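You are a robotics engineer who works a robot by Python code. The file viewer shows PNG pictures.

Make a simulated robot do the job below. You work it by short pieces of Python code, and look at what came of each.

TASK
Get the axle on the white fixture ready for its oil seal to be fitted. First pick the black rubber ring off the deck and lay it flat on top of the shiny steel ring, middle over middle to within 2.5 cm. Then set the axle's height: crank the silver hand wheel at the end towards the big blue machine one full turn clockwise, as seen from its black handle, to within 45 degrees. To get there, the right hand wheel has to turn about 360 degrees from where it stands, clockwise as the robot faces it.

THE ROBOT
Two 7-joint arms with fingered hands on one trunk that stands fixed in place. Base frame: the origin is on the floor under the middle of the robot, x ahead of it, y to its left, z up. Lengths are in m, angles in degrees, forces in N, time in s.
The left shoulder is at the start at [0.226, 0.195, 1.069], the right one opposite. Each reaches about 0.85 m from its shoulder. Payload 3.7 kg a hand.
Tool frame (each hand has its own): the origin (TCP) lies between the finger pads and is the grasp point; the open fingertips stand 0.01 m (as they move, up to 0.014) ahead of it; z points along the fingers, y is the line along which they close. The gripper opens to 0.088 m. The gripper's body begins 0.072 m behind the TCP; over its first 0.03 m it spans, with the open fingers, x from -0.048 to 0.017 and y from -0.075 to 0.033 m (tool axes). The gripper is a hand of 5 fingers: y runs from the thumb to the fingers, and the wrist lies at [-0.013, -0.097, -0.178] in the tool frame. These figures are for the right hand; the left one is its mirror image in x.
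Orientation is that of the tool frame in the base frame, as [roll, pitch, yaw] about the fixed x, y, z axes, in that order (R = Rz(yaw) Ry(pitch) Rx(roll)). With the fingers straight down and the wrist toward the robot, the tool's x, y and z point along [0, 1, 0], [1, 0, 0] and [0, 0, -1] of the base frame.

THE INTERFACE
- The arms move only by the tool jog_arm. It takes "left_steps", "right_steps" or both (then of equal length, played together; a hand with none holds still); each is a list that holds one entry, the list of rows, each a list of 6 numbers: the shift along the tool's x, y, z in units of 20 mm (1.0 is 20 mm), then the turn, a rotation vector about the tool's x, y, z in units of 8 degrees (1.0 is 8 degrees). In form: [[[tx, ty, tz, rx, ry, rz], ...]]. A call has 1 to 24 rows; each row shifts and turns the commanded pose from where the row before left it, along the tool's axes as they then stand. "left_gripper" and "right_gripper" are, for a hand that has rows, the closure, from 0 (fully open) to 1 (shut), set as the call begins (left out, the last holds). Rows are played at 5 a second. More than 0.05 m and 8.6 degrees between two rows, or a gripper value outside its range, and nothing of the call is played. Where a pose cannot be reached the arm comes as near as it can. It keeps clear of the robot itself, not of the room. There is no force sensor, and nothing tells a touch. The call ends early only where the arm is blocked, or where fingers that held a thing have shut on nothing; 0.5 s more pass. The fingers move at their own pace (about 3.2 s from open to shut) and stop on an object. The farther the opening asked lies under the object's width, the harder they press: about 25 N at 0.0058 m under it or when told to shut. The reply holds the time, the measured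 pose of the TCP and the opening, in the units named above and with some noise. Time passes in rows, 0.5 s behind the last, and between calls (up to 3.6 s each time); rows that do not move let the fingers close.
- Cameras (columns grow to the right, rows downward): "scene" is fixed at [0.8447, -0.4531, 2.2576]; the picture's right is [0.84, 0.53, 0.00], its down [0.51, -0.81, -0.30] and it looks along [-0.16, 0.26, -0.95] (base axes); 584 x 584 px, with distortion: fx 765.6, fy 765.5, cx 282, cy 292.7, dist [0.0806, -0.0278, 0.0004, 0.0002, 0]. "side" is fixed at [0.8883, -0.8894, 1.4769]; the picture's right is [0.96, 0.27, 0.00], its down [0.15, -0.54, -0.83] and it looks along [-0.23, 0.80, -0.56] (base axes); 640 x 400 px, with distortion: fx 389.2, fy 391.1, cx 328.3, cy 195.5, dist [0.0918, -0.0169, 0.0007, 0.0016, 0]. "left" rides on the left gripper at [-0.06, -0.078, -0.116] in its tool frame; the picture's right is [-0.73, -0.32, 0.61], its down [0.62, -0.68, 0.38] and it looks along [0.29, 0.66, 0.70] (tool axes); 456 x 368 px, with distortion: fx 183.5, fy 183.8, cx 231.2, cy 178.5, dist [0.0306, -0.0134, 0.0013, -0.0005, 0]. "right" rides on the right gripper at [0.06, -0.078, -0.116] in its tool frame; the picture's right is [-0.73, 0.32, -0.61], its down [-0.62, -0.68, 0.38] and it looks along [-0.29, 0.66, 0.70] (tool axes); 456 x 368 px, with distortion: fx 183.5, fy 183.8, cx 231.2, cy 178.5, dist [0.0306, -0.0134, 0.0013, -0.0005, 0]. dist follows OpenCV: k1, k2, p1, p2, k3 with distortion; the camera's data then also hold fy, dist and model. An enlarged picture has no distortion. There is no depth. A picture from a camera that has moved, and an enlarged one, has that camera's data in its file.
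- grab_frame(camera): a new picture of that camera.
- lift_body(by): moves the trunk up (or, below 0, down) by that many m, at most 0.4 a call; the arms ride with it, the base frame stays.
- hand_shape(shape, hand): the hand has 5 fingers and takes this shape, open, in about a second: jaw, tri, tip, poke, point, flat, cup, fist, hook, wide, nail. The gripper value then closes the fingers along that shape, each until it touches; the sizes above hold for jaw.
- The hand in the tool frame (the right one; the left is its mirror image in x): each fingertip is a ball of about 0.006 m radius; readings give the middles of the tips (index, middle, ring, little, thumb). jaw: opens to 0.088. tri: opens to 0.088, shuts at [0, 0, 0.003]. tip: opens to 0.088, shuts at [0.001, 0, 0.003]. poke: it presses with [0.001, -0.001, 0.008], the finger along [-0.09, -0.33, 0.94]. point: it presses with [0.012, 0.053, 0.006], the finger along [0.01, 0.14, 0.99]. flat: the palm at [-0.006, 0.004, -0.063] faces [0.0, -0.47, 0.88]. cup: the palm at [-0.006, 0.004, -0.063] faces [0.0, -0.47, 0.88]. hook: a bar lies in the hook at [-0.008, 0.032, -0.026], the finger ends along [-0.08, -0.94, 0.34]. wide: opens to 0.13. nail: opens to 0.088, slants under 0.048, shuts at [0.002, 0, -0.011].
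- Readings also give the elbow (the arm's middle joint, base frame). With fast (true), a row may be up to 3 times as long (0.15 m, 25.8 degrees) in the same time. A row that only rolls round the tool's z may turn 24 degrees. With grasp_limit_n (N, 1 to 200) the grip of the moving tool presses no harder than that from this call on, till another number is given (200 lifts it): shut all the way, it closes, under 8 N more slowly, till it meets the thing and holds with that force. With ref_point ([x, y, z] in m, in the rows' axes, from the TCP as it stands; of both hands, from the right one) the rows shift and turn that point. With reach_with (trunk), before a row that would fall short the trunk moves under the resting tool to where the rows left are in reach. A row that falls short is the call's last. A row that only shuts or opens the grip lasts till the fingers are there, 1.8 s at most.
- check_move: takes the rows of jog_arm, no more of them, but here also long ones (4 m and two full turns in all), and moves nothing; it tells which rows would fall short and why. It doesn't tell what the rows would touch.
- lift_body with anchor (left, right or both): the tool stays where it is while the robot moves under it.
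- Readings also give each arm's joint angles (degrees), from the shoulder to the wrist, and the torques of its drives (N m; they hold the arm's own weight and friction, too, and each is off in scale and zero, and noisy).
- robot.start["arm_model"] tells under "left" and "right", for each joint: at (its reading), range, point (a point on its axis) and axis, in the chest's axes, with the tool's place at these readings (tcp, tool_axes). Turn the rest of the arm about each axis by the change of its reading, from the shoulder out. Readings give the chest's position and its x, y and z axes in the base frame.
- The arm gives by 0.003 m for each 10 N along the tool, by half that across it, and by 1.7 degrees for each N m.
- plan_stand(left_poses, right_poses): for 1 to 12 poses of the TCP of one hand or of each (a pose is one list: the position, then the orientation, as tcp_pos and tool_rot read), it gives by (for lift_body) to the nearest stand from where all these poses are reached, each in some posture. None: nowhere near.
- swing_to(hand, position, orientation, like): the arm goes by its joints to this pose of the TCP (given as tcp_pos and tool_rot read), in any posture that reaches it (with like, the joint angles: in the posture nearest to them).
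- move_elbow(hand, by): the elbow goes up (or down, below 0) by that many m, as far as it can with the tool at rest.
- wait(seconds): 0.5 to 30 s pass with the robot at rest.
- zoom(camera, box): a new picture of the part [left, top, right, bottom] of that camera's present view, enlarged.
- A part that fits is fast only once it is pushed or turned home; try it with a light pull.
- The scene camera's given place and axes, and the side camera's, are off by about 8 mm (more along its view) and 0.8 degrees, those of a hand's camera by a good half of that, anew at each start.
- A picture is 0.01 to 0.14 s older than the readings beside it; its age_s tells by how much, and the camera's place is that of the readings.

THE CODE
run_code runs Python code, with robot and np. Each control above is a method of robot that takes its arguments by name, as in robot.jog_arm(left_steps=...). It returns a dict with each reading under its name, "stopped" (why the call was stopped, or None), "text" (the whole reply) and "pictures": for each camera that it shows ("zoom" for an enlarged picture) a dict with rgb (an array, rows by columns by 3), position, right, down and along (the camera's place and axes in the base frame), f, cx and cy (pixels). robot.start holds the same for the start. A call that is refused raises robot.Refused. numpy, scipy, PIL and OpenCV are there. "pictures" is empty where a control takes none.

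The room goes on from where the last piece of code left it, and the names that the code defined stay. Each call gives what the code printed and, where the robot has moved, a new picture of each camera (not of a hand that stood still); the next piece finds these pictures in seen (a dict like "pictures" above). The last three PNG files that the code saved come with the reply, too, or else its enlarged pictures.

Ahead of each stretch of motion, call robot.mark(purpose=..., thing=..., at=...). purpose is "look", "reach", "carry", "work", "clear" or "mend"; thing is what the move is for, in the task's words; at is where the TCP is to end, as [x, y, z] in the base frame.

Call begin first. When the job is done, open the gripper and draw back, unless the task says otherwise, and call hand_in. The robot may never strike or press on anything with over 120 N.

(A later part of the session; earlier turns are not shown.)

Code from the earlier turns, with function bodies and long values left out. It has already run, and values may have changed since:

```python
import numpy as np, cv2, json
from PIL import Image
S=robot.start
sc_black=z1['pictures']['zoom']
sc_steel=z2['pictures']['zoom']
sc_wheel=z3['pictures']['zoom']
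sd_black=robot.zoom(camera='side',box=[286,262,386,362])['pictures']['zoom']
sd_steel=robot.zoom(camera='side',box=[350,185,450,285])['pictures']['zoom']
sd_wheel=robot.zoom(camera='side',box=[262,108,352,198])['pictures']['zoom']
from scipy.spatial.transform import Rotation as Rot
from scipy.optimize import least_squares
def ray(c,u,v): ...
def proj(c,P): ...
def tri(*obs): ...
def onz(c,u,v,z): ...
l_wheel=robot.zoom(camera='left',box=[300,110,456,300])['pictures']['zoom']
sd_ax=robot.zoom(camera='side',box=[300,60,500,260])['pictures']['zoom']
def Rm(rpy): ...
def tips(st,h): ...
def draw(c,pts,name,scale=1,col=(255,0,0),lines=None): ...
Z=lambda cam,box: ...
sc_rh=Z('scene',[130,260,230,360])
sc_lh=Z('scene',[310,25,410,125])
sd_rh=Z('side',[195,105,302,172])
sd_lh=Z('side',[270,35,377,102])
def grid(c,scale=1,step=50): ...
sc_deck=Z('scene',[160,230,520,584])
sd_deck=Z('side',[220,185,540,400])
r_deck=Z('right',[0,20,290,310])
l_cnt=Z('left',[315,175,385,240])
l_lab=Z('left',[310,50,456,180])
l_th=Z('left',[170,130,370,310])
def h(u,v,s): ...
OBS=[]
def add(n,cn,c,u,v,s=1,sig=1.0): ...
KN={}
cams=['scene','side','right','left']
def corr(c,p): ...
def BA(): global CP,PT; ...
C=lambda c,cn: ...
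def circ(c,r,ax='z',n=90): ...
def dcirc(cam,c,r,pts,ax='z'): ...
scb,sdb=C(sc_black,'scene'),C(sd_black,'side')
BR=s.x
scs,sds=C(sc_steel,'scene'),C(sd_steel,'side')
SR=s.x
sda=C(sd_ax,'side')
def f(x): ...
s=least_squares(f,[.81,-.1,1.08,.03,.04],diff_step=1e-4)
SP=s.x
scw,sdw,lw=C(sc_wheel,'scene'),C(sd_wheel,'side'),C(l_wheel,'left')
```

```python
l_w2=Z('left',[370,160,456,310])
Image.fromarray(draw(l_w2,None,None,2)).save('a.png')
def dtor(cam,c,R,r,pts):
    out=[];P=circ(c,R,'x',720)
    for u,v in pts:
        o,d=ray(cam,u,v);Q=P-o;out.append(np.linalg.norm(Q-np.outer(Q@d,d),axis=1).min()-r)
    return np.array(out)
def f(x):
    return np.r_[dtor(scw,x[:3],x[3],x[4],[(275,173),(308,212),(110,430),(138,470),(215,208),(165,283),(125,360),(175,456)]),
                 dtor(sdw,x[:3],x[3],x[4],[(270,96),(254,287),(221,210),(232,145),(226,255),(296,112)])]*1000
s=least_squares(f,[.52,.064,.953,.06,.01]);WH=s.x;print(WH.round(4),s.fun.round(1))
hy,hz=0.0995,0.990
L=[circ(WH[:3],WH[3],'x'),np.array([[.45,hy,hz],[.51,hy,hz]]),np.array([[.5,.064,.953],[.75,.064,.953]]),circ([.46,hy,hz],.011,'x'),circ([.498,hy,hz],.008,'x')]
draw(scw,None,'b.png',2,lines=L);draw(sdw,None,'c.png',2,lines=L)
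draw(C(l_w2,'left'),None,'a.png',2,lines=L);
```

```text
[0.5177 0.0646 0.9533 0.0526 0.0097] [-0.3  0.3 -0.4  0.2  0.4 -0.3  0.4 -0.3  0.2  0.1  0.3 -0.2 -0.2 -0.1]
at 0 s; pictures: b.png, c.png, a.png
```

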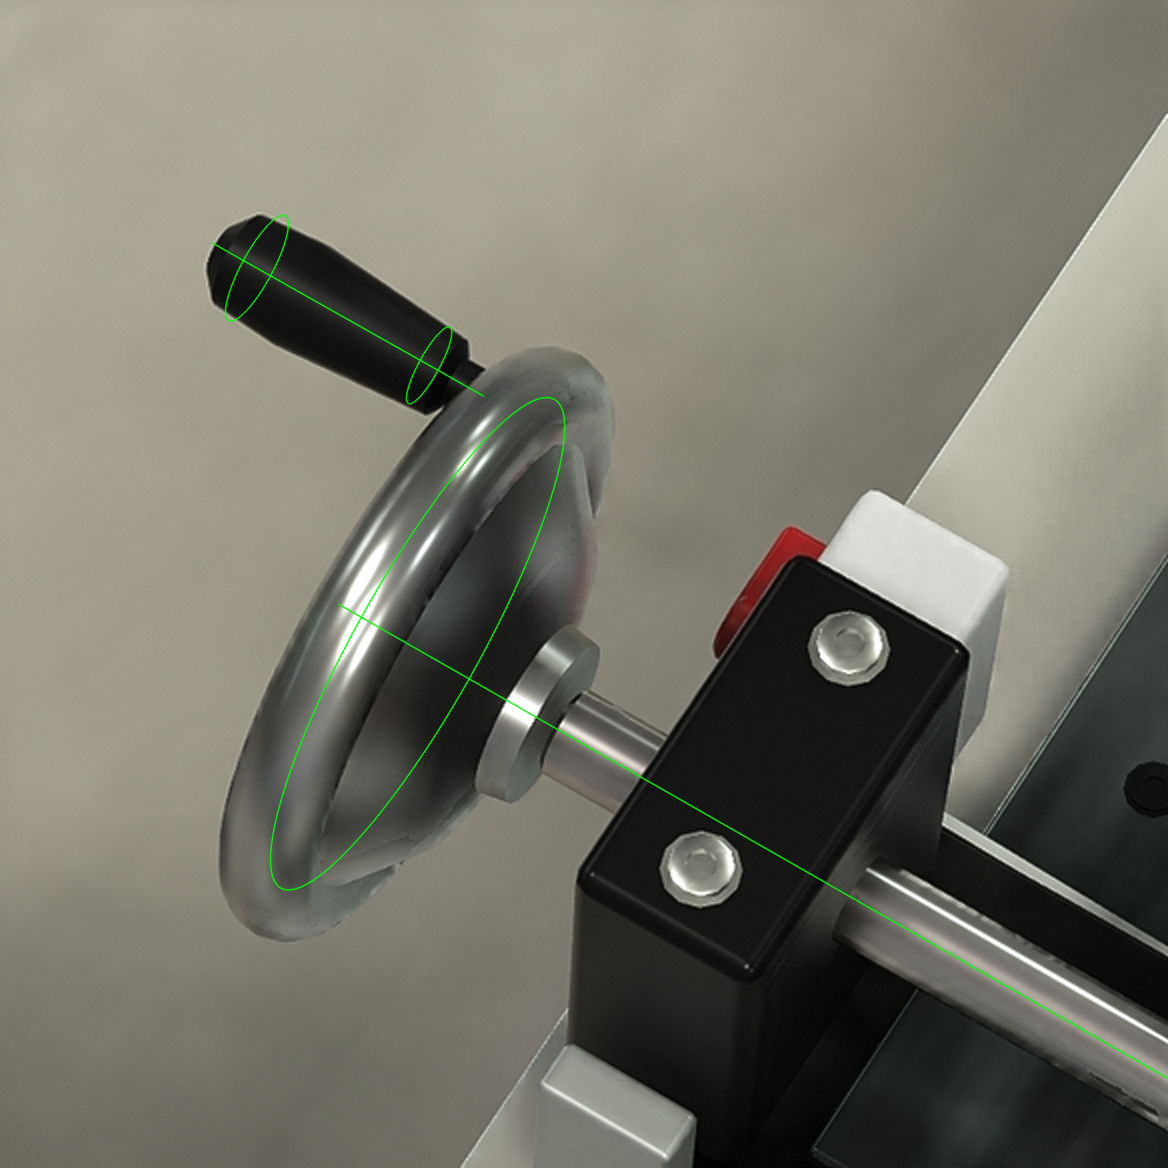

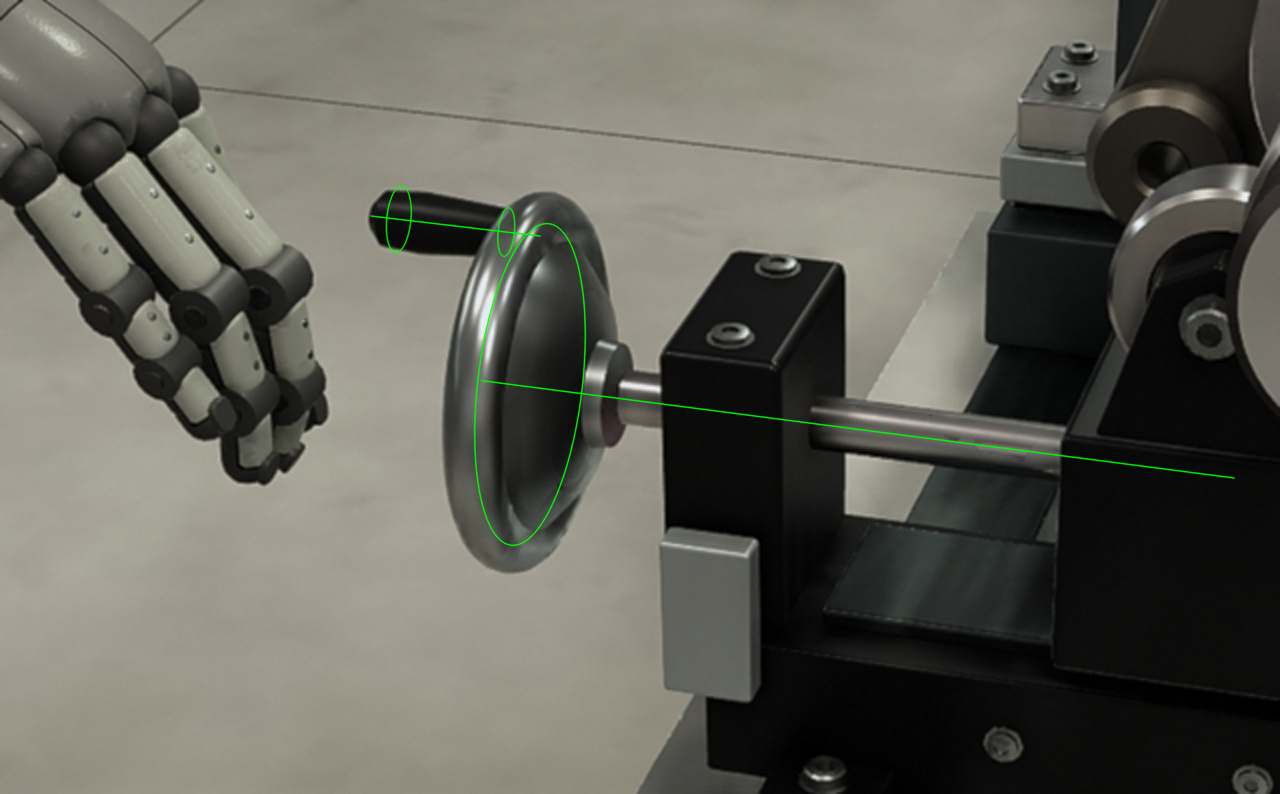

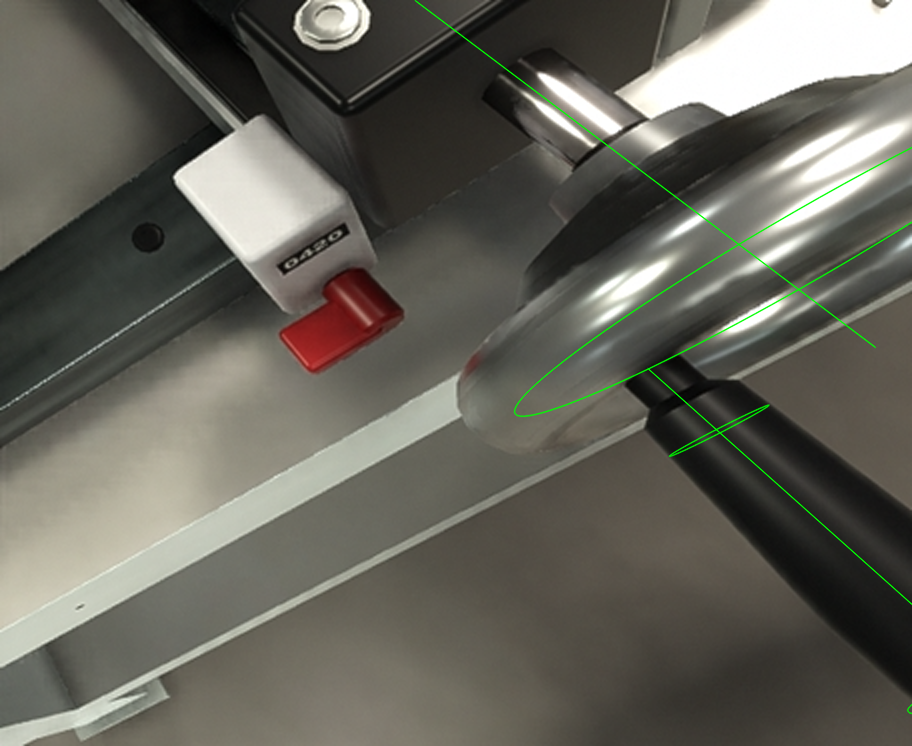

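```python
from scipy.spatial.transform import Slerp
def Rdown(psi):
    a=np.radians(psi);y=np.array([np.cos(a),np.sin(a),0]);z=np.array([0,0,-1.]);return np.stack([np.cross(y,z),y,z],1)
def rpy(R): return Rot.from_matrix(R).as_euler('xyz',degrees=True)
CMD={hh:(np.array(S[hh+'_tcp_pos'],float),Rm(S[hh+'_tool_rot'])) for hh in('left','right')}
def rows_of(start,poses):
    p,R=start;out=[]
    for q,Q in poses:
        out.append([float(v) for v in np.r_[R.T@(q-p)/.02,Rot.from_matrix(R.T@Q).as_rotvec(degrees=True)/8]]);p,R=q,Q
    return out
def ease(n,a=.25):
    t=(np.arange(n)+.5)/n;v=np.minimum(1,np.minimum(t,1-t)/a);return np.cumsum(v)/v.sum()
def bez(P,R0,R1,n,rot_end=1.0,rot_start=0.0):
    from math import comb
    P=np.array(P,float);m=len(P)-1;t=np.linspace(0,1,400)
    B=sum(comb(m,i)*np.outer(t**i*(1-t)**(m-i),P[i]) for i in range(m+1))
    L=np.r_[0,np.cumsum(np.linalg.norm(np.diff(B,axis=0),axis=1))];L=L/L[-1] if L[-1]>0 else t
    sl=Slerp([0,1],Rot.from_matrix([R0,R1]))
    return [(np.array([np.interp(s,L,B[:,k]) for k in range(3)]),sl(np.clip((s-rot_start)/(rot_end-rot_start),0,1)).as_matrix()) for s in ease(n)]
LAST=S
def show(r,hs=('left','right')):
    print('t',r['time_s'],'stopped',r['stopped'],'chest',r.get('chest position'))
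    for hh in hs:
        print(hh,r[hh+'_tcp_pos'],r[hh+'_tool_rot'],'w',r[hh+'_grip_width'],'err mm',((np.array(r[hh+'_tcp_pos'])-CMD[hh][0])*1000).round(1))
        print('  q',r[hh+'_joint angles'],'tau',r[hh+'_joint torques'],'elbow',r[hh+'_elbow']);print('  tips',np.array(r[hh+'_fingertips']).tolist())
def go(left=None,right=None,**kw):
    global LAST
    for hh,ps in(('left',left),('right',right)):
        if ps is not None: kw[hh+'_steps']=[rows_of(CMD[hh],ps)]
    r=robot.jog_arm(**kw);LAST=r
    for hh,ps in(('left',left),('right',right)):
        if ps is not None: CMD[hh]=ps[-1]
    show(r,[hh for hh,ps in(('left',left),('right',right)) if ps is not None])
    if r['stopped']: print(r['text'])
    return r
PSI=55;Rg=Rdown(PSI);RM=(BR[4]+BR[5])/2
G=np.array([BR[0],BR[1],.8145])-RM*Rg[:,1];print(G)
p0,R0=CMD['right']
reach=bez([p0,[G[0]-.02,G[1]+.01,1.02],G+[0,0,.03]],R0,Rg,14,.85)
print(robot.check_move(right_steps=[rows_of(CMD['right'],reach)])['text'])
PL=np.array([SR[0],SR[1]-.004,.8405])-RM*Rg[:,1]
print(robot.check_move(right_steps=[rows_of(CMD['right'],reach+[(G,Rg),(G+[0,0,.06],Rg),(PL+[0,0,.03],Rg),(PL,Rg)])])['text'])
```

```text
[ 0.70858523 -0.39696701  0.8145    ]
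right hand would fall short: row 7, 8, 9, 10, 11, 13 (row 7: joint 7 at its end (1 is at the shoulder); short by 0.035 m and 6.0 degrees; another posture of the arm reaches the last pose; with reach_with the robot looks for a place from which the rows are in reach)
right fingertips at the last pose, as now bent (base frame): [[0.733, -0.355, 0.843], [0.745, -0.362, 0.842], [0.757, -0.37, 0.845], [0.766, -0.379, 0.861], [0.681, -0.439, 0.844]]
right hand would fall short: row 7, 8, 9, 10, 11, 12, 13, 14, 15, 16, 17, 18 (row 7: joint 7 at its end (1 is at the shoulder); short by 0.035 m and 6.0 degrees; another posture of the arm reaches the last pose; with reach_with the robot looks for a place from which the rows are in reach)
right fingertips at the last pose, as now bent (base frame): [[0.833, -0.079, 0.839], [0.845, -0.086, 0.838], [0.856, -0.094, 0.841], [0.866, -0.103, 0.857], [0.78, -0.162, 0.84]]
at 0 s; pictures: scene, side
```

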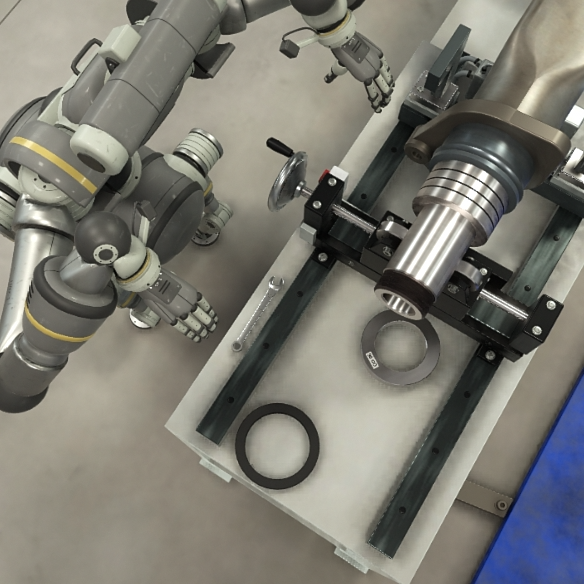

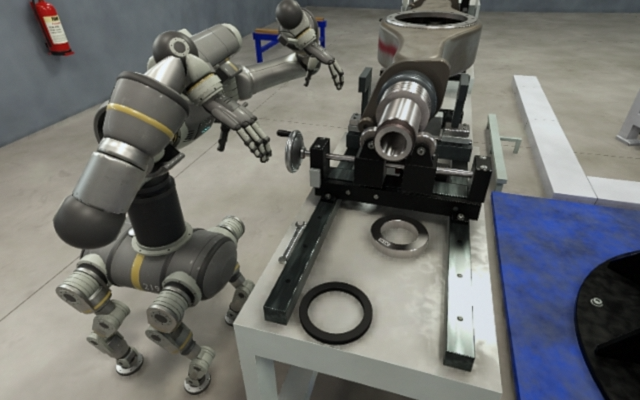

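```python
AM=S['arm_model']
def chest(st): return np.array(st['chest position'],float),np.array(st['chest axes'],float).T
def FK(hh,q,ch):
    m=AM[hh];R=np.eye(3);t=np.zeros(3);pts=[];axs=[]
    for i in range(7):
        a=np.array(m['axis'][i]);a=a/np.linalg.norm(a);p=np.array(m['point'][i])
        pts.append(R@p+t);axs.append(R@a)
        th=np.radians(q[i]-m['at'][i]);K=np.array([[0,-a[2],a[1]],[a[2],0,-a[0]],[-a[1],a[0],0]])
        Ri=np.eye(3)+np.sin(th)*K+(1-np.cos(th))*K@K
        t=R@(p-Ri@p)+t;R=R@Ri
    c,Rc=ch
    return c+Rc@(R@np.array(m['tcp'])+t),Rc@R@np.array(m['tool_axes']).T,c+np.array(pts)@Rc.T,np.array(axs)@Rc.T
def Jac(hh,q,ch):
    p,R,pts,axs=FK(hh,q,ch);return p,R,np.vstack([np.cross(axs,p-pts).T,axs.T])
def IK(hh,P,Q,q0,ch,it=60):
    rg=np.array(AM[hh]['range']);q=np.clip(np.array(q0,float),rg[:,0],rg[:,1]);W=np.array([1,1,1,.3,.3,.3])
    for _ in range(it):
        p,R,J=Jac(hh,q,ch);e=np.r_[P-p,Rot.from_matrix(Q@R.T).as_rotvec()]*W
        if np.linalg.norm(e)<2e-4: break
        J=J*W[:,None];free=np.ones(7,bool)
        for k in range(3):
            Jf=J*free;dq=np.degrees(Jf.T@np.linalg.solve(Jf@Jf.T+1e-4*np.eye(6),e))
            bad=((q<=rg[:,0])&(dq<0))|((q>=rg[:,1])&(dq>0))
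            if not bad.any(): break
            free&=~bad
        q=np.clip(q+dq*min(1,20/(np.abs(dq).max()+1e-9)),rg[:,0],rg[:,1])
    return q,np.linalg.norm(e)
ch0=chest(S);q0=S['right_joint angles']
p,R,pts,_=FK('right',q0,ch0);print(p,rpy(R),pts.round(3))
rng=np.random.default_rng(0)
def sols(hh,P,Q,ch,n=40):
    rg=np.array(AM[hh]['range']);o=[]
    for k in range(n):
        q,e=IK(hh,P,Q,rng.uniform(rg[:,0],rg[:,1]),ch)
        if e<1e-3:o.append((q,FK(hh,q,ch)[2]))
    return sorted(o,key=lambda s:(s[0][5]>0,s[1][3][2]))
for nm,P in(('G',G),('PL',PL)):
    print(nm)
    for q,pts in sols('right',P,Rg,ch0): print(q.round(0),'elbow',pts[3].round(2),'w',pts[5].round(2))
```

```text
[ 0.53638606 -0.26315596  1.11777649] [-1.79916276e+02  4.50982301e-02  8.99797324e+01] [[ 0.226 -0.126  1.07 ]
 [ 0.226 -0.196  1.07 ]
 [ 0.267 -0.287  1.068]
 [ 0.378 -0.493  1.085]
 [ 0.411 -0.434  1.163]
 [ 0.44  -0.276  1.296]
 [ 0.473 -0.276  1.252]]
G
[ 87.  67. -47.  80. 103. -68. -53.] elbow [ 0.35 -0.49  0.99] w [ 0.66 -0.48  0.99]
[ 95.  69. -60.  80. 109. -64. -54.] elbow [ 0.36 -0.5   1.01] w [ 0.66 -0.48  0.99]
[-66. 109.  94.  80. 118. -58. -58.] elbow [ 0.36 -0.5   1.04] w [ 0.66 -0.48  0.99]
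[-54. 109.  78.  80. 125. -54. -60.] elbow [ 0.36 -0.5   1.06] w [ 0.66 -0.48  0.99]
[-29. 115.  40.  80. 145. -45. -71.] elbow [ 0.38 -0.49  1.12] w [ 0.66 -0.48  0.99]
[ 154.   63. -145.   80.  150.  -44.  -74.] elbow [ 0.38 -0.49  1.12] w [ 0.66 -0.48  0.99]
[ 144.    5.  129.   80.  -89.  -81. -136.] elbow [ 0.55 -0.25  1.15] w [ 0.66 -0.48  0.99]
[ 150.    9.  137.   80.  -97.  -73. -136.] elbow [ 0.53 -0.27  1.18] w [ 0.66 -0.48  0.99]
[ -16.  135.    1.   80. -164.  -42. -105.] elbow [ 0.43 -0.43  1.19] w [ 0.66 -0.48  0.99]
[ -16.  135.    1.   80. -164.  -42. -105.] elbow [ 0.43 -0.43  1.19] w [ 0.66 -0.48  0.99]
[ -16.  136.    1.   80. -163.  -42. -105.] elbow [ 0.43 -0.43  1.19] w [ 0.66 -0.48  0.99]
[ 155.   16.  147.   80. -108.  -64. -133.] elbow [ 0.52 -0.3   1.2 ] w [ 0.66 -0.48  0.99]
[  75.   22.   25.   80. -138.  115.  113.] elbow [ 0.43 -0.33  0.85] w [ 0.66 -0.48  0.99]
[  70.   39.    5.   80. -113.   99.  124.] elbow [ 0.39 -0.41  0.87] w [ 0.66 -0.48  0.99]
[ 71.  52. -12.  80. -97.  86. 128.] elbow [ 0.37 -0.45  0.91] w [ 0.66 -0.48  0.99]
[ 128.   71. -105.   80.  -55.   53.  119.] elbow [ 0.36 -0.5   1.06] w [ 0.66 -0.48  0.99]
[128.  -4. 105.  80. 114. 100.  48.] elbow [ 0.56 -0.2   1.07] w [ 0.66 -0.48  0.99]
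[-41. 111.  59.  80. -47.  50. 116.] elbow [ 0.37 -0.5   1.09] w [ 0.66 -0.48  0.99]
[-40. 111.  58.  80. -47.  50. 116.] elbow [ 0.37 -0.5   1.09] w [ 0.66 -0.48  0.99]
[ 144.   68. -128.   80.  -43.   48.  114.] elbow [ 0.37 -0.5   1.1 ] w [ 0.66 -0.48  0.99]
[-29. 115.  41.  80. -36.  46. 109.] elbow [ 0.38 -0.49  1.11] w [ 0.66 -0.48  0.99]
[-28. 115.  39.  80. -34.  45. 109.] elbow [ 0.38 -0.49  1.12] w [ 0.66 -0.48  0.99]
[-28. 116.  38.  80. -33.  45. 108.] elbow [ 0.38 -0.49  1.12] w [ 0.66 -0.48  0.99]
[ 154.   63. -145.   80.  -30.   44.  106.] elbow [ 0.38 -0.49  1.12] w [ 0.66 -0.48  0.99]
[146.   6. 132.  80.  88.  78.  44.] elbow [ 0.54 -0.25  1.16] w [ 0.66 -0.48  0.99]
[149.   9. 137.  80.  83.  74.  44.] elbow [ 0.54 -0.27  1.17] w [ 0.66 -0.48  0.99]
[-16. 140.  -4.  80.  27.  43.  69.] elbow [ 0.45 -0.41  1.2 ] w [ 0.66 -0.48  0.99]
[-16. 142.  -7.  80.  32.  45.  65.] elbow [ 0.45 -0.4   1.2 ] w [ 0.66 -0.48  0.99]
PL
[  85.   -5.    9.   77.   22. -103.  -50.] elbow [ 0.49 -0.17  0.87] w [ 0.76 -0.21  1.02]
[ 85.   8.  -8.  77.  40. -96. -38.] elbow [ 0.49 -0.24  0.87] w [ 0.76 -0.21  1.02]
[ 86.  11. -13.  77.  44. -94. -36.] elbow [ 0.49 -0.25  0.88] w [ 0.76 -0.21  1.02]
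[ 91.  23. -33.  77.  62. -82. -27.] elbow [ 0.49 -0.31  0.91] w [ 0.76 -0.21  1.02]
[ 93.  25. -37.  77.  65. -79. -25.] elbow [ 0.49 -0.32  0.92] w [ 0.76 -0.21  1.02]
[ 93.  26. -37.  77.  65. -79. -25.] elbow [ 0.49 -0.32  0.92] w [ 0.76 -0.21  1.02]
[109.  36. -69.  77.  86. -61. -20.] elbow [ 0.5  -0.37  0.99] w [ 0.76 -0.21  1.02]
[ 133.   36. -110.   77.  114.  -41.  -25.] elbow [ 0.51 -0.37  1.09] w [ 0.76 -0.21  1.02]
[-44. 145.  66.  77. 118. -39. -27.] elbow [ 0.51 -0.37  1.1 ] w [ 0.76 -0.21  1.02]
[-44. 145.  65.  77. 119. -38. -27.] elbow [ 0.51 -0.37  1.1 ] w [ 0.76 -0.21  1.02]
[-39. 147.  56.  77. 129. -34. -32.] elbow [ 0.51 -0.36  1.12] w [ 0.76 -0.21  1.02]
[ 142.   32. -126.   77.  131.  -33.  -33.] elbow [ 0.51 -0.35  1.13] w [ 0.76 -0.21  1.02]
[  86.   -9.   14.   77. -164.  104.  126.] elbow [ 0.49 -0.15  0.88] w [ 0.76 -0.21  1.02]
[  95.   28.  -42.   77. -111.   76.  156.] elbow [ 0.5  -0.33  0.93] w [ 0.76 -0.21  1.02]
[ 100.   32.  -51.   77. -105.   71.  158.] elbow [ 0.5  -0.35  0.95] w [ 0.76 -0.21  1.02]
[105.  35. -62.  77. -98.  65. 159.] elbow [ 0.5  -0.36  0.98] w [ 0.76 -0.21  1.02]
[117.  38. -83.  77. -86.  54. 160.] elbow [ 0.5  -0.38  1.03] w [ 0.76 -0.21  1.02]
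[-43. 145.  64.  77. -60.  38. 153.] elbow [ 0.51 -0.36  1.11] w [ 0.76 -0.21  1.02]
[-40. 146.  59.  77. -54.  35. 150.] elbow [ 0.51 -0.36  1.12] w [ 0.76 -0.21  1.02]
[-39. 147.  56.  77. -51.  34. 148.] elbow [ 0.51 -0.36  1.12] w [ 0.76 -0.21  1.02]
[ 150.   25. -144.   77.  -18.   27.  128.] elbow [ 0.52 -0.32  1.17] w [ 0.76 -0.21  1.02]
[151. -21. 146.  77.  94.  61.  70.] elbow [ 0.52 -0.09  1.18] w [ 0.76 -0.21  1.02]
[151. -21. 147.  77.  93.  60.  70.] elbow [ 0.52 -0.09  1.18] w [ 0.76 -0.21  1.02]
at 0 s; pictures: none, as the robot has not moved
```

```python
Bc=np.array([BR[0],BR[1],.8145]);Sc=np.array([SR[0],SR[1]-.004,.8405])
for nm,c,psis in(('G',Bc,(-70,-55,-45,-30,0,20,35)),('PL',Sc,(0,10,20,30,40))):
    for psi in psis:
        Q=Rdown(psi);P=c-RM*Q[:,1]
        ss=[(q,pts) for q,pts in sols('right',P,Q,ch0,40) if q[5]>0 and q[0]>30 and q[2]<30]
        print(nm,psi)
        for q,pts in ss[::max(1,len(ss)//4)]: print('   ',q.round(0),'elbow',pts[3].round(2),'w',pts[5].round(2))
```

```text
G -70
    [  70.   -1.   -1.   99.  141.  113. -131.] elbow [ 0.43 -0.19  0.81] w [ 0.68 -0.19  0.99]
    [  74.  -22.   20.   99.  120.   96. -146.] elbow [ 0.44 -0.08  0.84] w [ 0.68 -0.19  0.99]
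    [ 109.   46.  -79.   99. -135.  109.  -63.] elbow [ 0.47 -0.41  1.  ] w [ 0.68 -0.19  0.99]
    [ 129.   45. -106.   99. -121.   97.  -54.] elbow [ 0.48 -0.41  1.07] w [ 0.68 -0.19  0.99]
G -55
    [  65.    6.   -2.  108.  155.  112. -139.] elbow [ 0.41 -0.23  0.79] w [ 0.64 -0.21  0.99]
    [  77.   38.  -35.  108. -164.  115.  -99.] elbow [ 0.42 -0.39  0.88] w [ 0.64 -0.21  0.99]
    [  86.   46.  -50.  108. -152.  110.  -88.] elbow [ 0.43 -0.42  0.92] w [ 0.64 -0.21  0.99]
    [  94.   50.  -60.  108. -146.  107.  -82.] elbow [ 0.43 -0.43  0.95] w [ 0.64 -0.21  0.99]
    [ 109.   53.  -81.  108. -137.  100.  -73.] elbow [ 0.44 -0.44  1.01] w [ 0.64 -0.21  0.99]
    [ 152.   43. -138.  108. -116.   74.  -54.] elbow [ 0.47 -0.41  1.16] w [ 0.64 -0.21  0.99]
G -45
    [  62.    2.    5.  113.  156.  107. -154.] elbow [ 0.4  -0.21  0.78] w [ 0.62 -0.23  0.99]
    [  65.  -12.   16.  113.  144.   99. -167.] elbow [ 0.41 -0.13  0.8 ] w [ 0.62 -0.23  0.99]
    [  66.  -16.   19.  113.  141.   97. -171.] elbow [ 0.41 -0.12  0.8 ] w [ 0.62 -0.23  0.99]
    [  71.   40.  -29.  113. -163.  109. -110.] elbow [ 0.4  -0.4   0.87] w [ 0.62 -0.23  0.99]
    [  85.   52.  -51.  113. -149.  103.  -94.] elbow [ 0.4  -0.44  0.94] w [ 0.62 -0.23  0.99]
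G -30
    [ 66. -15.  25. 117. 153.  97. 172.] elbow [ 0.41 -0.12  0.8 ] w [ 0.6  -0.27  0.99]
    [  70.   52.  -32.  117. -151.   96. -115.] elbow [ 0.36 -0.45  0.9 ] w [ 0.6  -0.27  0.99]
    [  70.   52.  -32.  117. -151.   96. -115.] elbow [ 0.36 -0.45  0.9 ] w [ 0.6  -0.27  0.99]
    [  86.   62.  -54.  117. -143.   88. -104.] elbow [ 0.37 -0.48  0.97] w [ 0.6  -0.27  0.99]
    [  89.   63.  -59.  117. -142.   87. -102.] elbow [ 0.37 -0.48  0.98] w [ 0.6  -0.27  0.99]
    [ 160.   53. -147.  117. -129.   59.  -73.] elbow [ 0.42 -0.45  1.16] w [ 0.6  -0.27  0.99]
G 0
    [  58.   13.   20.  115. -163.  103.  168.] elbow [ 0.37 -0.28  0.78] w [ 0.58 -0.35  0.99]
    [  57.   17.   17.  115. -159.  102.  172.] elbow [ 0.36 -0.3   0.78] w [ 0.58 -0.35  0.99]
    [  66.   69.  -31.  115. -129.   66. -142.] elbow [ 0.31 -0.5   0.97] w [ 0.58 -0.35  0.99]
    [  83.   75.  -54.  115. -127.   60. -137.] elbow [ 0.32 -0.51  1.01] w [ 0.58 -0.35  0.99]
    [  86.   75.  -57.  115. -126.   59. -136.] elbow [ 0.32 -0.51  1.01] w [ 0.58 -0.35  0.99]
    [ 161.   70. -145.  115. -125.   40. -119.] elbow [ 0.35 -0.5   1.12] w [ 0.58 -0.35  0.99]
G 20
    [  54.   44.    4.  106. -125.   84.  171.] elbow [ 0.32 -0.43  0.85] w [ 0.6  -0.41  0.99]
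    [  88.   78.  -59.  106. -104.   48. -172.] elbow [ 0.31 -0.52  1.02] w [ 0.6  -0.41  0.99]
    [ 123.   79.  -99.  106. -100.   41. -170.] elbow [ 0.32 -0.52  1.06] w [ 0.6  -0.41  0.99]
    [ 152.   76. -133.  106.  -97.   34. -168.] elbow [ 0.32 -0.51  1.09] w [ 0.6  -0.41  0.99]
G 35
    [  64.   24.   22.   96. -136.  106.  138.] elbow [ 0.39 -0.34  0.82] w [ 0.62 -0.45  0.99]
    [ 88.  76. -56.  96. -86.  51. 158.] elbow [ 0.32 -0.51  1.02] w [ 0.62 -0.45  0.99]
    [107.  78. -80.  96. -82.  46. 157.] elbow [ 0.32 -0.51  1.04] w [ 0.62 -0.45  0.99]
PL 0
    [  85.   15.  -39.   96. -161.   95. -141.] elbow [ 0.49 -0.26  0.87] w [ 0.68 -0.08  1.02]
    [  88.   18.  -44.   96. -157.   94. -137.] elbow [ 0.49 -0.28  0.88] w [ 0.68 -0.08  1.02]
    [ 113.   30.  -79.   96. -135.   78. -114.] elbow [ 0.52 -0.34  1.  ] w [ 0.68 -0.08  1.02]
    [ 118.   31.  -87.   96. -132.   75. -110.] elbow [ 0.52 -0.34  1.02] w [ 0.68 -0.08  1.02]
PL 10
    [ 74. -22.   6.  96. 164.  95. 165.] elbow [ 0.44 -0.07  0.84] w [ 0.69 -0.11  1.02]
    [  79.    9.  -25.   96. -164.   95. -161.] elbow [ 0.47 -0.24  0.84] w [ 0.69 -0.11  1.02]
    [  91.   24.  -47.   96. -147.   86. -143.] elbow [ 0.49 -0.31  0.9 ] w [ 0.69 -0.11  1.02]
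    [ 123.   35.  -94.   96. -126.   64. -119.] elbow [ 0.52 -0.36  1.05] w [ 0.69 -0.11  1.02]
    [ 124.   35.  -95.   96. -125.   63. -119.] elbow [ 0.52 -0.36  1.05] w [ 0.69 -0.11  1.02]
    [ 152.   23. -136.   96. -113.   37. -100.] elbow [ 0.52 -0.31  1.18] w [ 0.69 -0.11  1.02]
PL 20
    [  79.   11.  -23.   95. -156.   92. -172.] elbow [ 0.47 -0.25  0.85] w [ 0.7  -0.13  1.02]
    [  98.   32.  -57.   95. -133.   75. -148.] elbow [ 0.49 -0.35  0.94] w [ 0.7  -0.13  1.02]
    [ 101.   34.  -62.   95. -131.   73. -146.] elbow [ 0.49 -0.36  0.96] w [ 0.7  -0.13  1.02]
    [ 109.   36.  -74.   95. -126.   67. -141.] elbow [ 0.5  -0.37  0.99] w [ 0.7  -0.13  1.02]
PL 30
    [  79.    7.  -14.   92. -154.   94.  172.] elbow [ 0.47 -0.23  0.84] w [ 0.71 -0.16  1.02]
    [  79.    7.  -14.   92. -154.   94.  172.] elbow [ 0.47 -0.23  0.84] w [ 0.71 -0.16  1.02]
    [  79.    8.  -15.   92. -153.   93.  172.] elbow [ 0.47 -0.23  0.84] w [ 0.71 -0.16  1.02]
    [  88.   26.  -39.   92. -135.   81. -171.] elbow [ 0.48 -0.32  0.89] w [ 0.71 -0.16  1.02]
    [  96.   33.  -53.   92. -127.   73. -163.] elbow [ 0.49 -0.35  0.94] w [ 0.71 -0.16  1.02]
    [ 156.   22. -147.   92.  -85.   15. -142.] elbow [ 0.51 -0.31  1.2 ] w [ 0.71 -0.16  1.02]
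    [ 156.   22. -147.   92.  -85.   15. -142.] elbow [ 0.51 -0.31  1.2 ] w [ 0.71 -0.16  1.02]
PL 40
    [  79.   -5.    3.   87. -162.  100.  147.] elbow [ 0.47 -0.17  0.85] w [ 0.73 -0.18  1.02]
    [  83.   17.  -23.   87. -137.   88.  168.] elbow [ 0.48 -0.28  0.87] w [ 0.73 -0.18  1.02]
    [  86.   21.  -29.   87. -132.   84.  172.] elbow [ 0.48 -0.3   0.88] w [ 0.73 -0.18  1.02]
    [ 127.   39.  -99.   87.  -96.   45. -169.] elbow [ 0.5  -0.38  1.07] w [ 0.73 -0.18  1.02]
at 0 s; pictures: none, as the robot has not moved
```

```python
Rg=Rdown(-55);G=Bc-RM*Rg[:,1];Rp=Rdown(20);PL=Sc-RM*Rp[:,1];print(G,PL)
p0,R0=CMD['right']
reach=bez([p0,[G[0]-.005,G[1],1.03],G+[0,0,.03]],R0,Rg,13,.9)
carry=bez([G+[0,0,.05],PL+[0,0,.025]],Rg,Rp,9)
c=robot.check_move(right_steps=[rows_of(CMD['right'],reach+[(G,Rg),(G+[0,0,.05],Rg)]+carry)]);print(c['text'])
if 'short' not in c['text']:
    robot.mark(purpose='reach',thing='black rubber ring',at=G.tolist())
    r=robot.hand_shape(shape='tri',hand='right');show(r,['right'])
    r=go(right=reach,right_gripper=0.5)
```

```text
[ 0.70858523 -0.28368409  0.8145    ] [ 0.78259161 -0.08761598  0.8405    ]
every row is in reach
right fingertips at the last pose, as now bent (base frame): [[0.828, -0.067, 0.864], [0.833, -0.079, 0.863], [0.838, -0.093, 0.866], [0.841, -0.106, 0.882], [0.736, -0.105, 0.864]]
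t 0.9 stopped None chest [0.2099, -0.0008, 1.0823]
right [0.5367, -0.2614, 1.1172] [-179.9, 0.0, 90.0] w 0.0863 err mm [0.1 0.2 0. ]
  q [123.0, 65.8, -31.7, 131.0, -89.1, 115.2, -122.8] tau [8.43, 1.08, 3.89, -2.97, -0.27, -0.22, 0.1] elbow [0.3771, -0.4922, 1.0844]
  tips [[0.0072, 0.049, 0.0021], [-0.0068, 0.0499, 0.0023], [-0.0211, -0.0057, -0.0423], [-0.0311, -0.0082, -0.0467], [0.0, -0.0501, 0.0005]]
t 3.9 stopped None chest [0.2098, -0.0008, 1.0824]
right [0.7099, -0.2841, 0.842] [-179.8, 0.0, 34.9] w 0.0435 err mm [ 1.3 -0.4 -2.5]
  q [108.2, 53.0, -74.5, 108.8, -136.2, 104.6, -77.0] tau [13.45, 2.47, 6.81, 0.52, -0.43, 0.05, 0.09] elbow [0.441, -0.4447, 1.0057]
  tips [[0.0072, 0.0284, 0.0025], [-0.0068, 0.0276, 0.003], [-0.0212, -0.0056, -0.0469], [-0.0296, -0.0066, -0.0521], [0.0005, -0.0278, 0.002]]
at 4 s; pictures: scene, right, side
```

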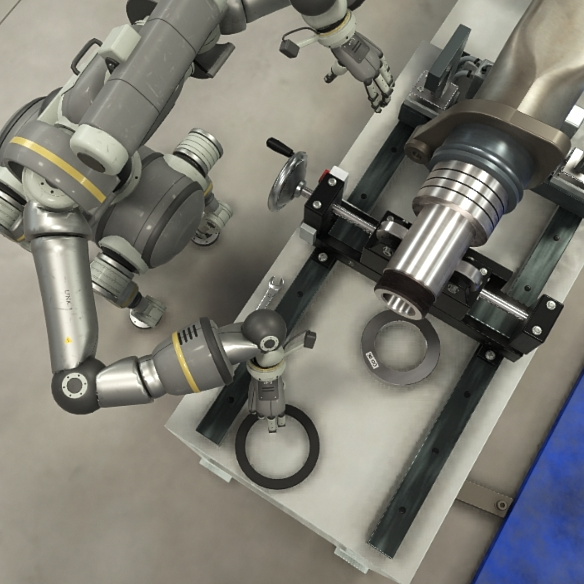

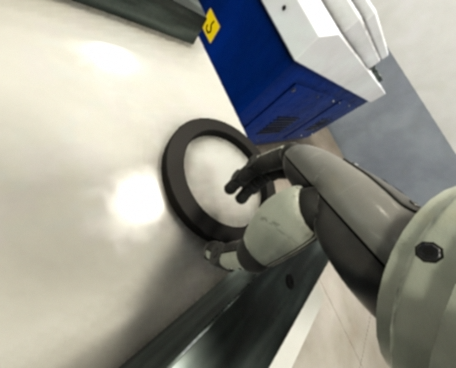

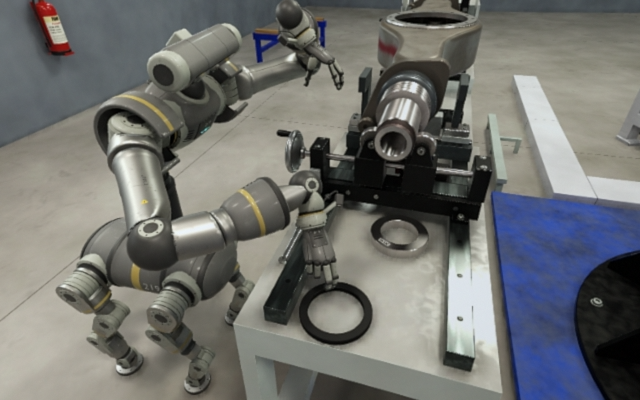

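```python
def ringlines(c,zt,zb,ro,ri): return [circ([c[0],c[1],z],r_) for z in(zt,zb) for r_ in(ro,ri)]
L=ringlines(BR[:2],BR[2],.8005,BR[4],BR[5])
zr=C(Z('right',[140,100,320,280]),'right');zs=C(Z('side',[280,240,390,350]),'side');zc=C(Z('scene',[220,360,340,480]),'scene')
T=tips(LAST,'right')
draw(zr,T,'a.png',2,lines=L);draw(zs,T,'b.png',2,lines=L);draw(zc,T,'c.png',1.5,lines=L);
```

```text
at 4 s; pictures: a.png, b.png, c.png
```

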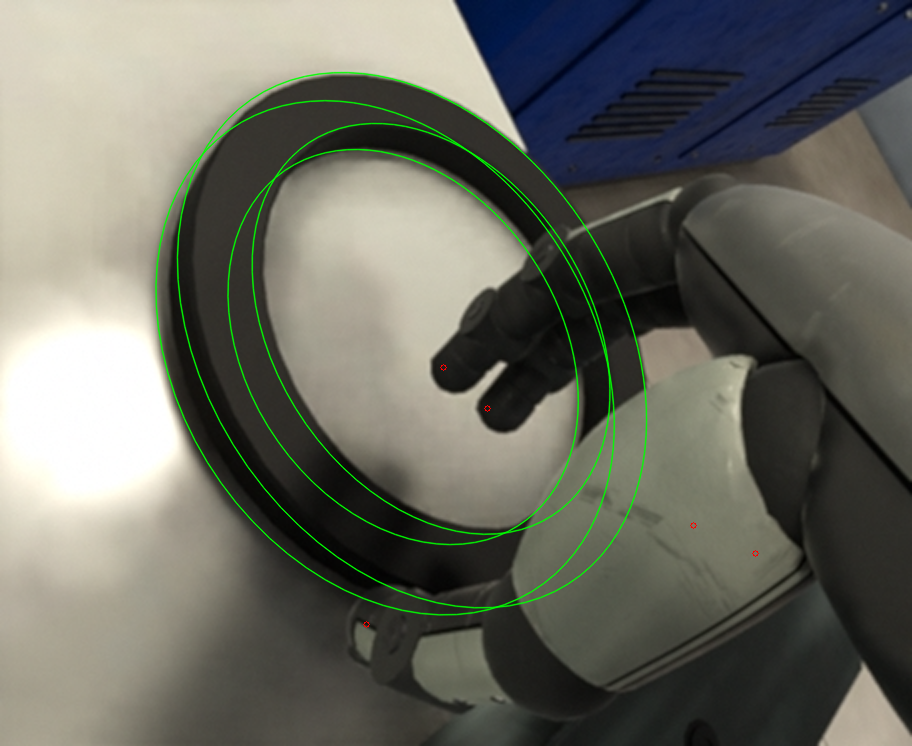

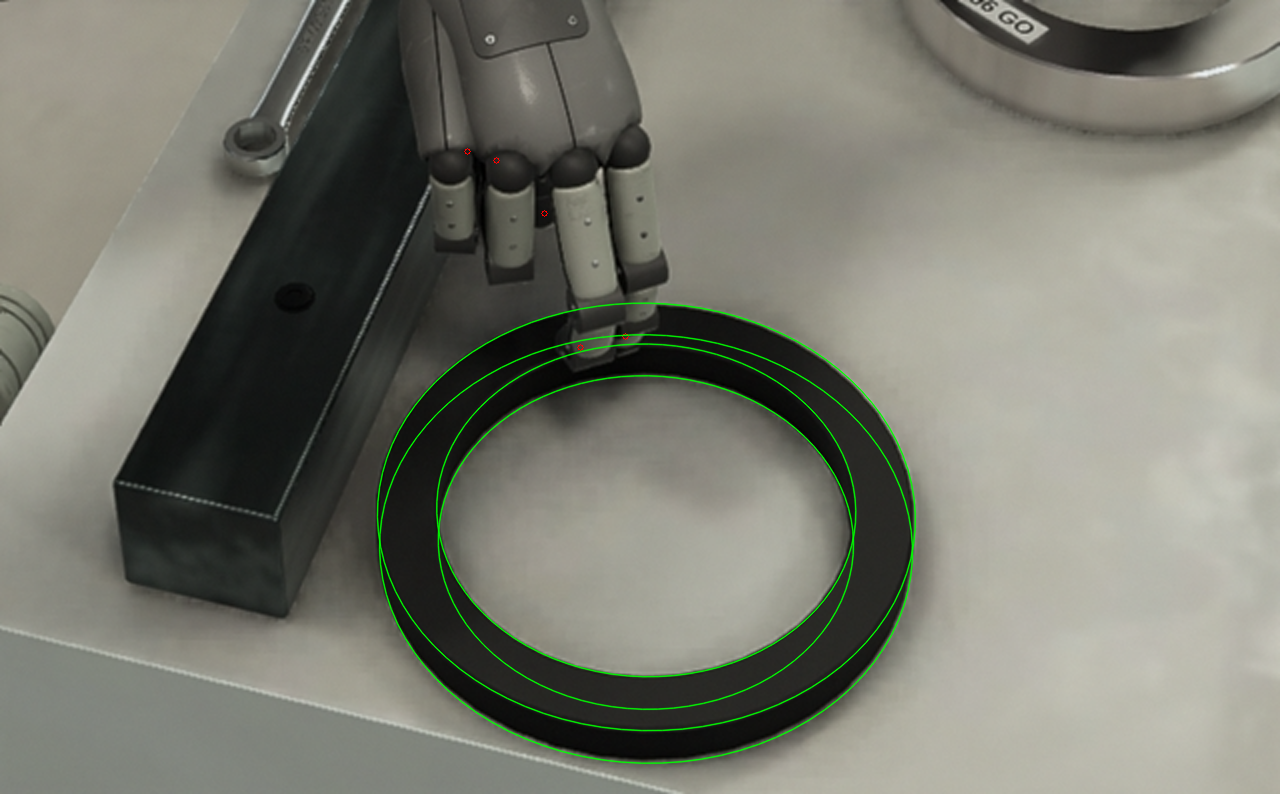

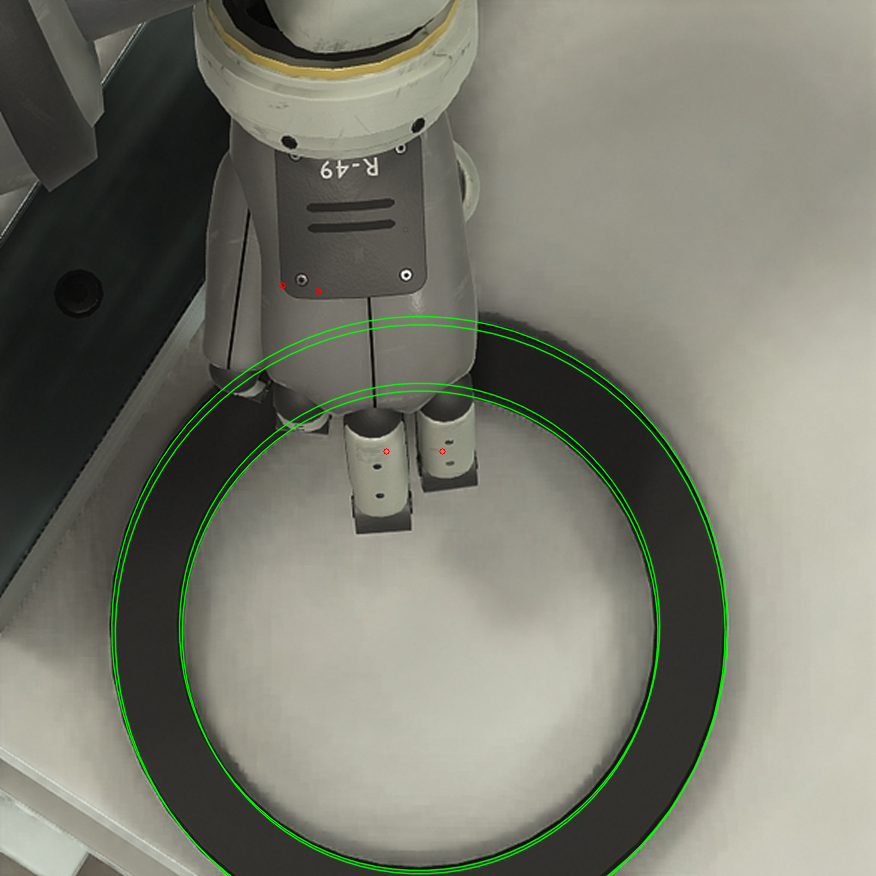

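```python
print(robot.grab_frame(camera='side')['text'][:600])
G[2]=.8125
r=go(right=bez([CMD['right'][0],G],Rg,Rg,4))
```

```text
taken
t 5.1 stopped None chest [0.2098, -0.0008, 1.0824]
right [0.7081, -0.2842, 0.8108] [-179.8, 0.0, 34.9] w 0.0435 err mm [-0.5 -0.5 -1.7]
  q [105.3, 52.7, -76.1, 107.8, -138.8, 101.6, -75.4] tau [14.03, 3.43, 7.03, 0.87, -0.34, 0.14, 0.04] elbow [0.4393, -0.4445, 0.9924]
  tips [[0.0072, 0.0284, 0.0025], [-0.0068, 0.0276, 0.003], [-0.0212, -0.0056, -0.0469], [-0.0296, -0.0066, -0.0521], [0.0005, -0.0278, 0.002]]
at 5 s; pictures: scene, right, side
```

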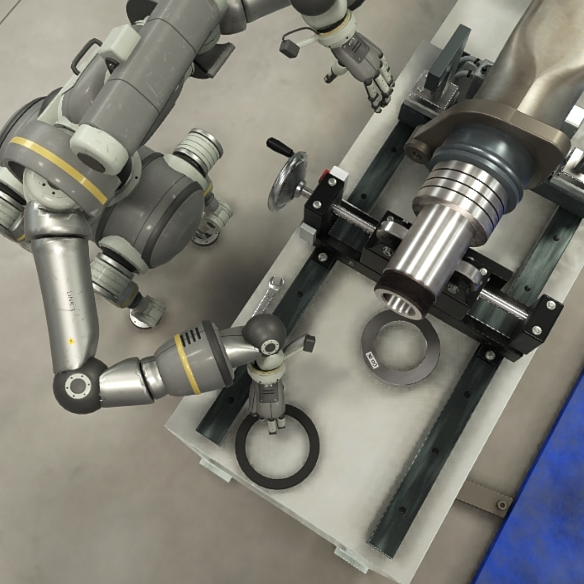

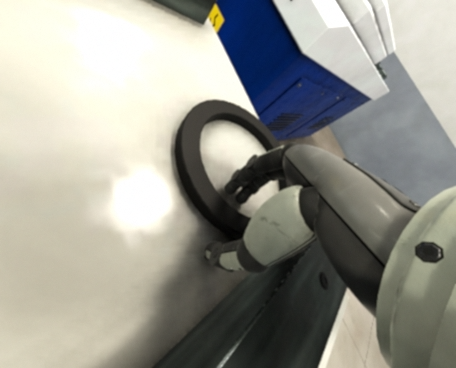

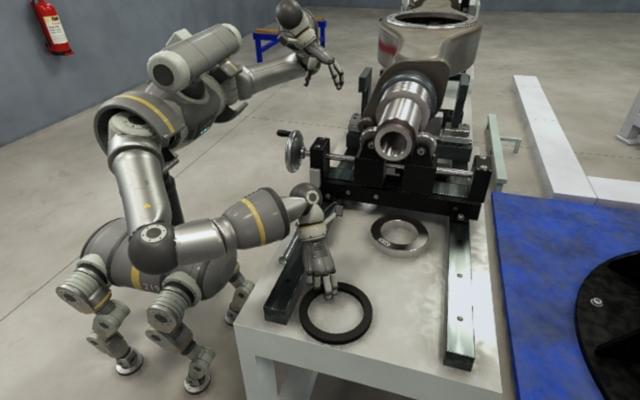

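```python
r=go(right=[CMD['right']],right_gripper=1.0)
zr=C(Z('right',[140,80,320,280]),'right');zs=C(Z('side',[280,240,390,350]),'side')
T=tips(LAST,'right')
draw(zr,T,'a.png',2);draw(zs,T,'b.png',2,lines=L);
```

```text
t 7.2 stopped None chest [0.2099, -0.0008, 1.0823]
right [0.7082, -0.2841, 0.8108] [-179.9, 0.1, 35.0] w 0.0114 err mm [-0.4 -0.4 -1.7]
  q [105.3, 52.7, -76.1, 107.9, -138.8, 101.6, -75.4] tau [13.56, 3.06, 6.99, 0.96, -0.38, 0.27, 0.09] elbow [0.4393, -0.4445, 0.9924]
  tips [[0.0035, 0.0127, 0.0037], [-0.0066, 0.0113, 0.0033], [-0.0211, -0.006, -0.0496], [-0.0301, -0.007, -0.0548], [-0.0004, -0.0134, 0.002]]
at 7 s; pictures: scene, right, side, a.png, b.png
```

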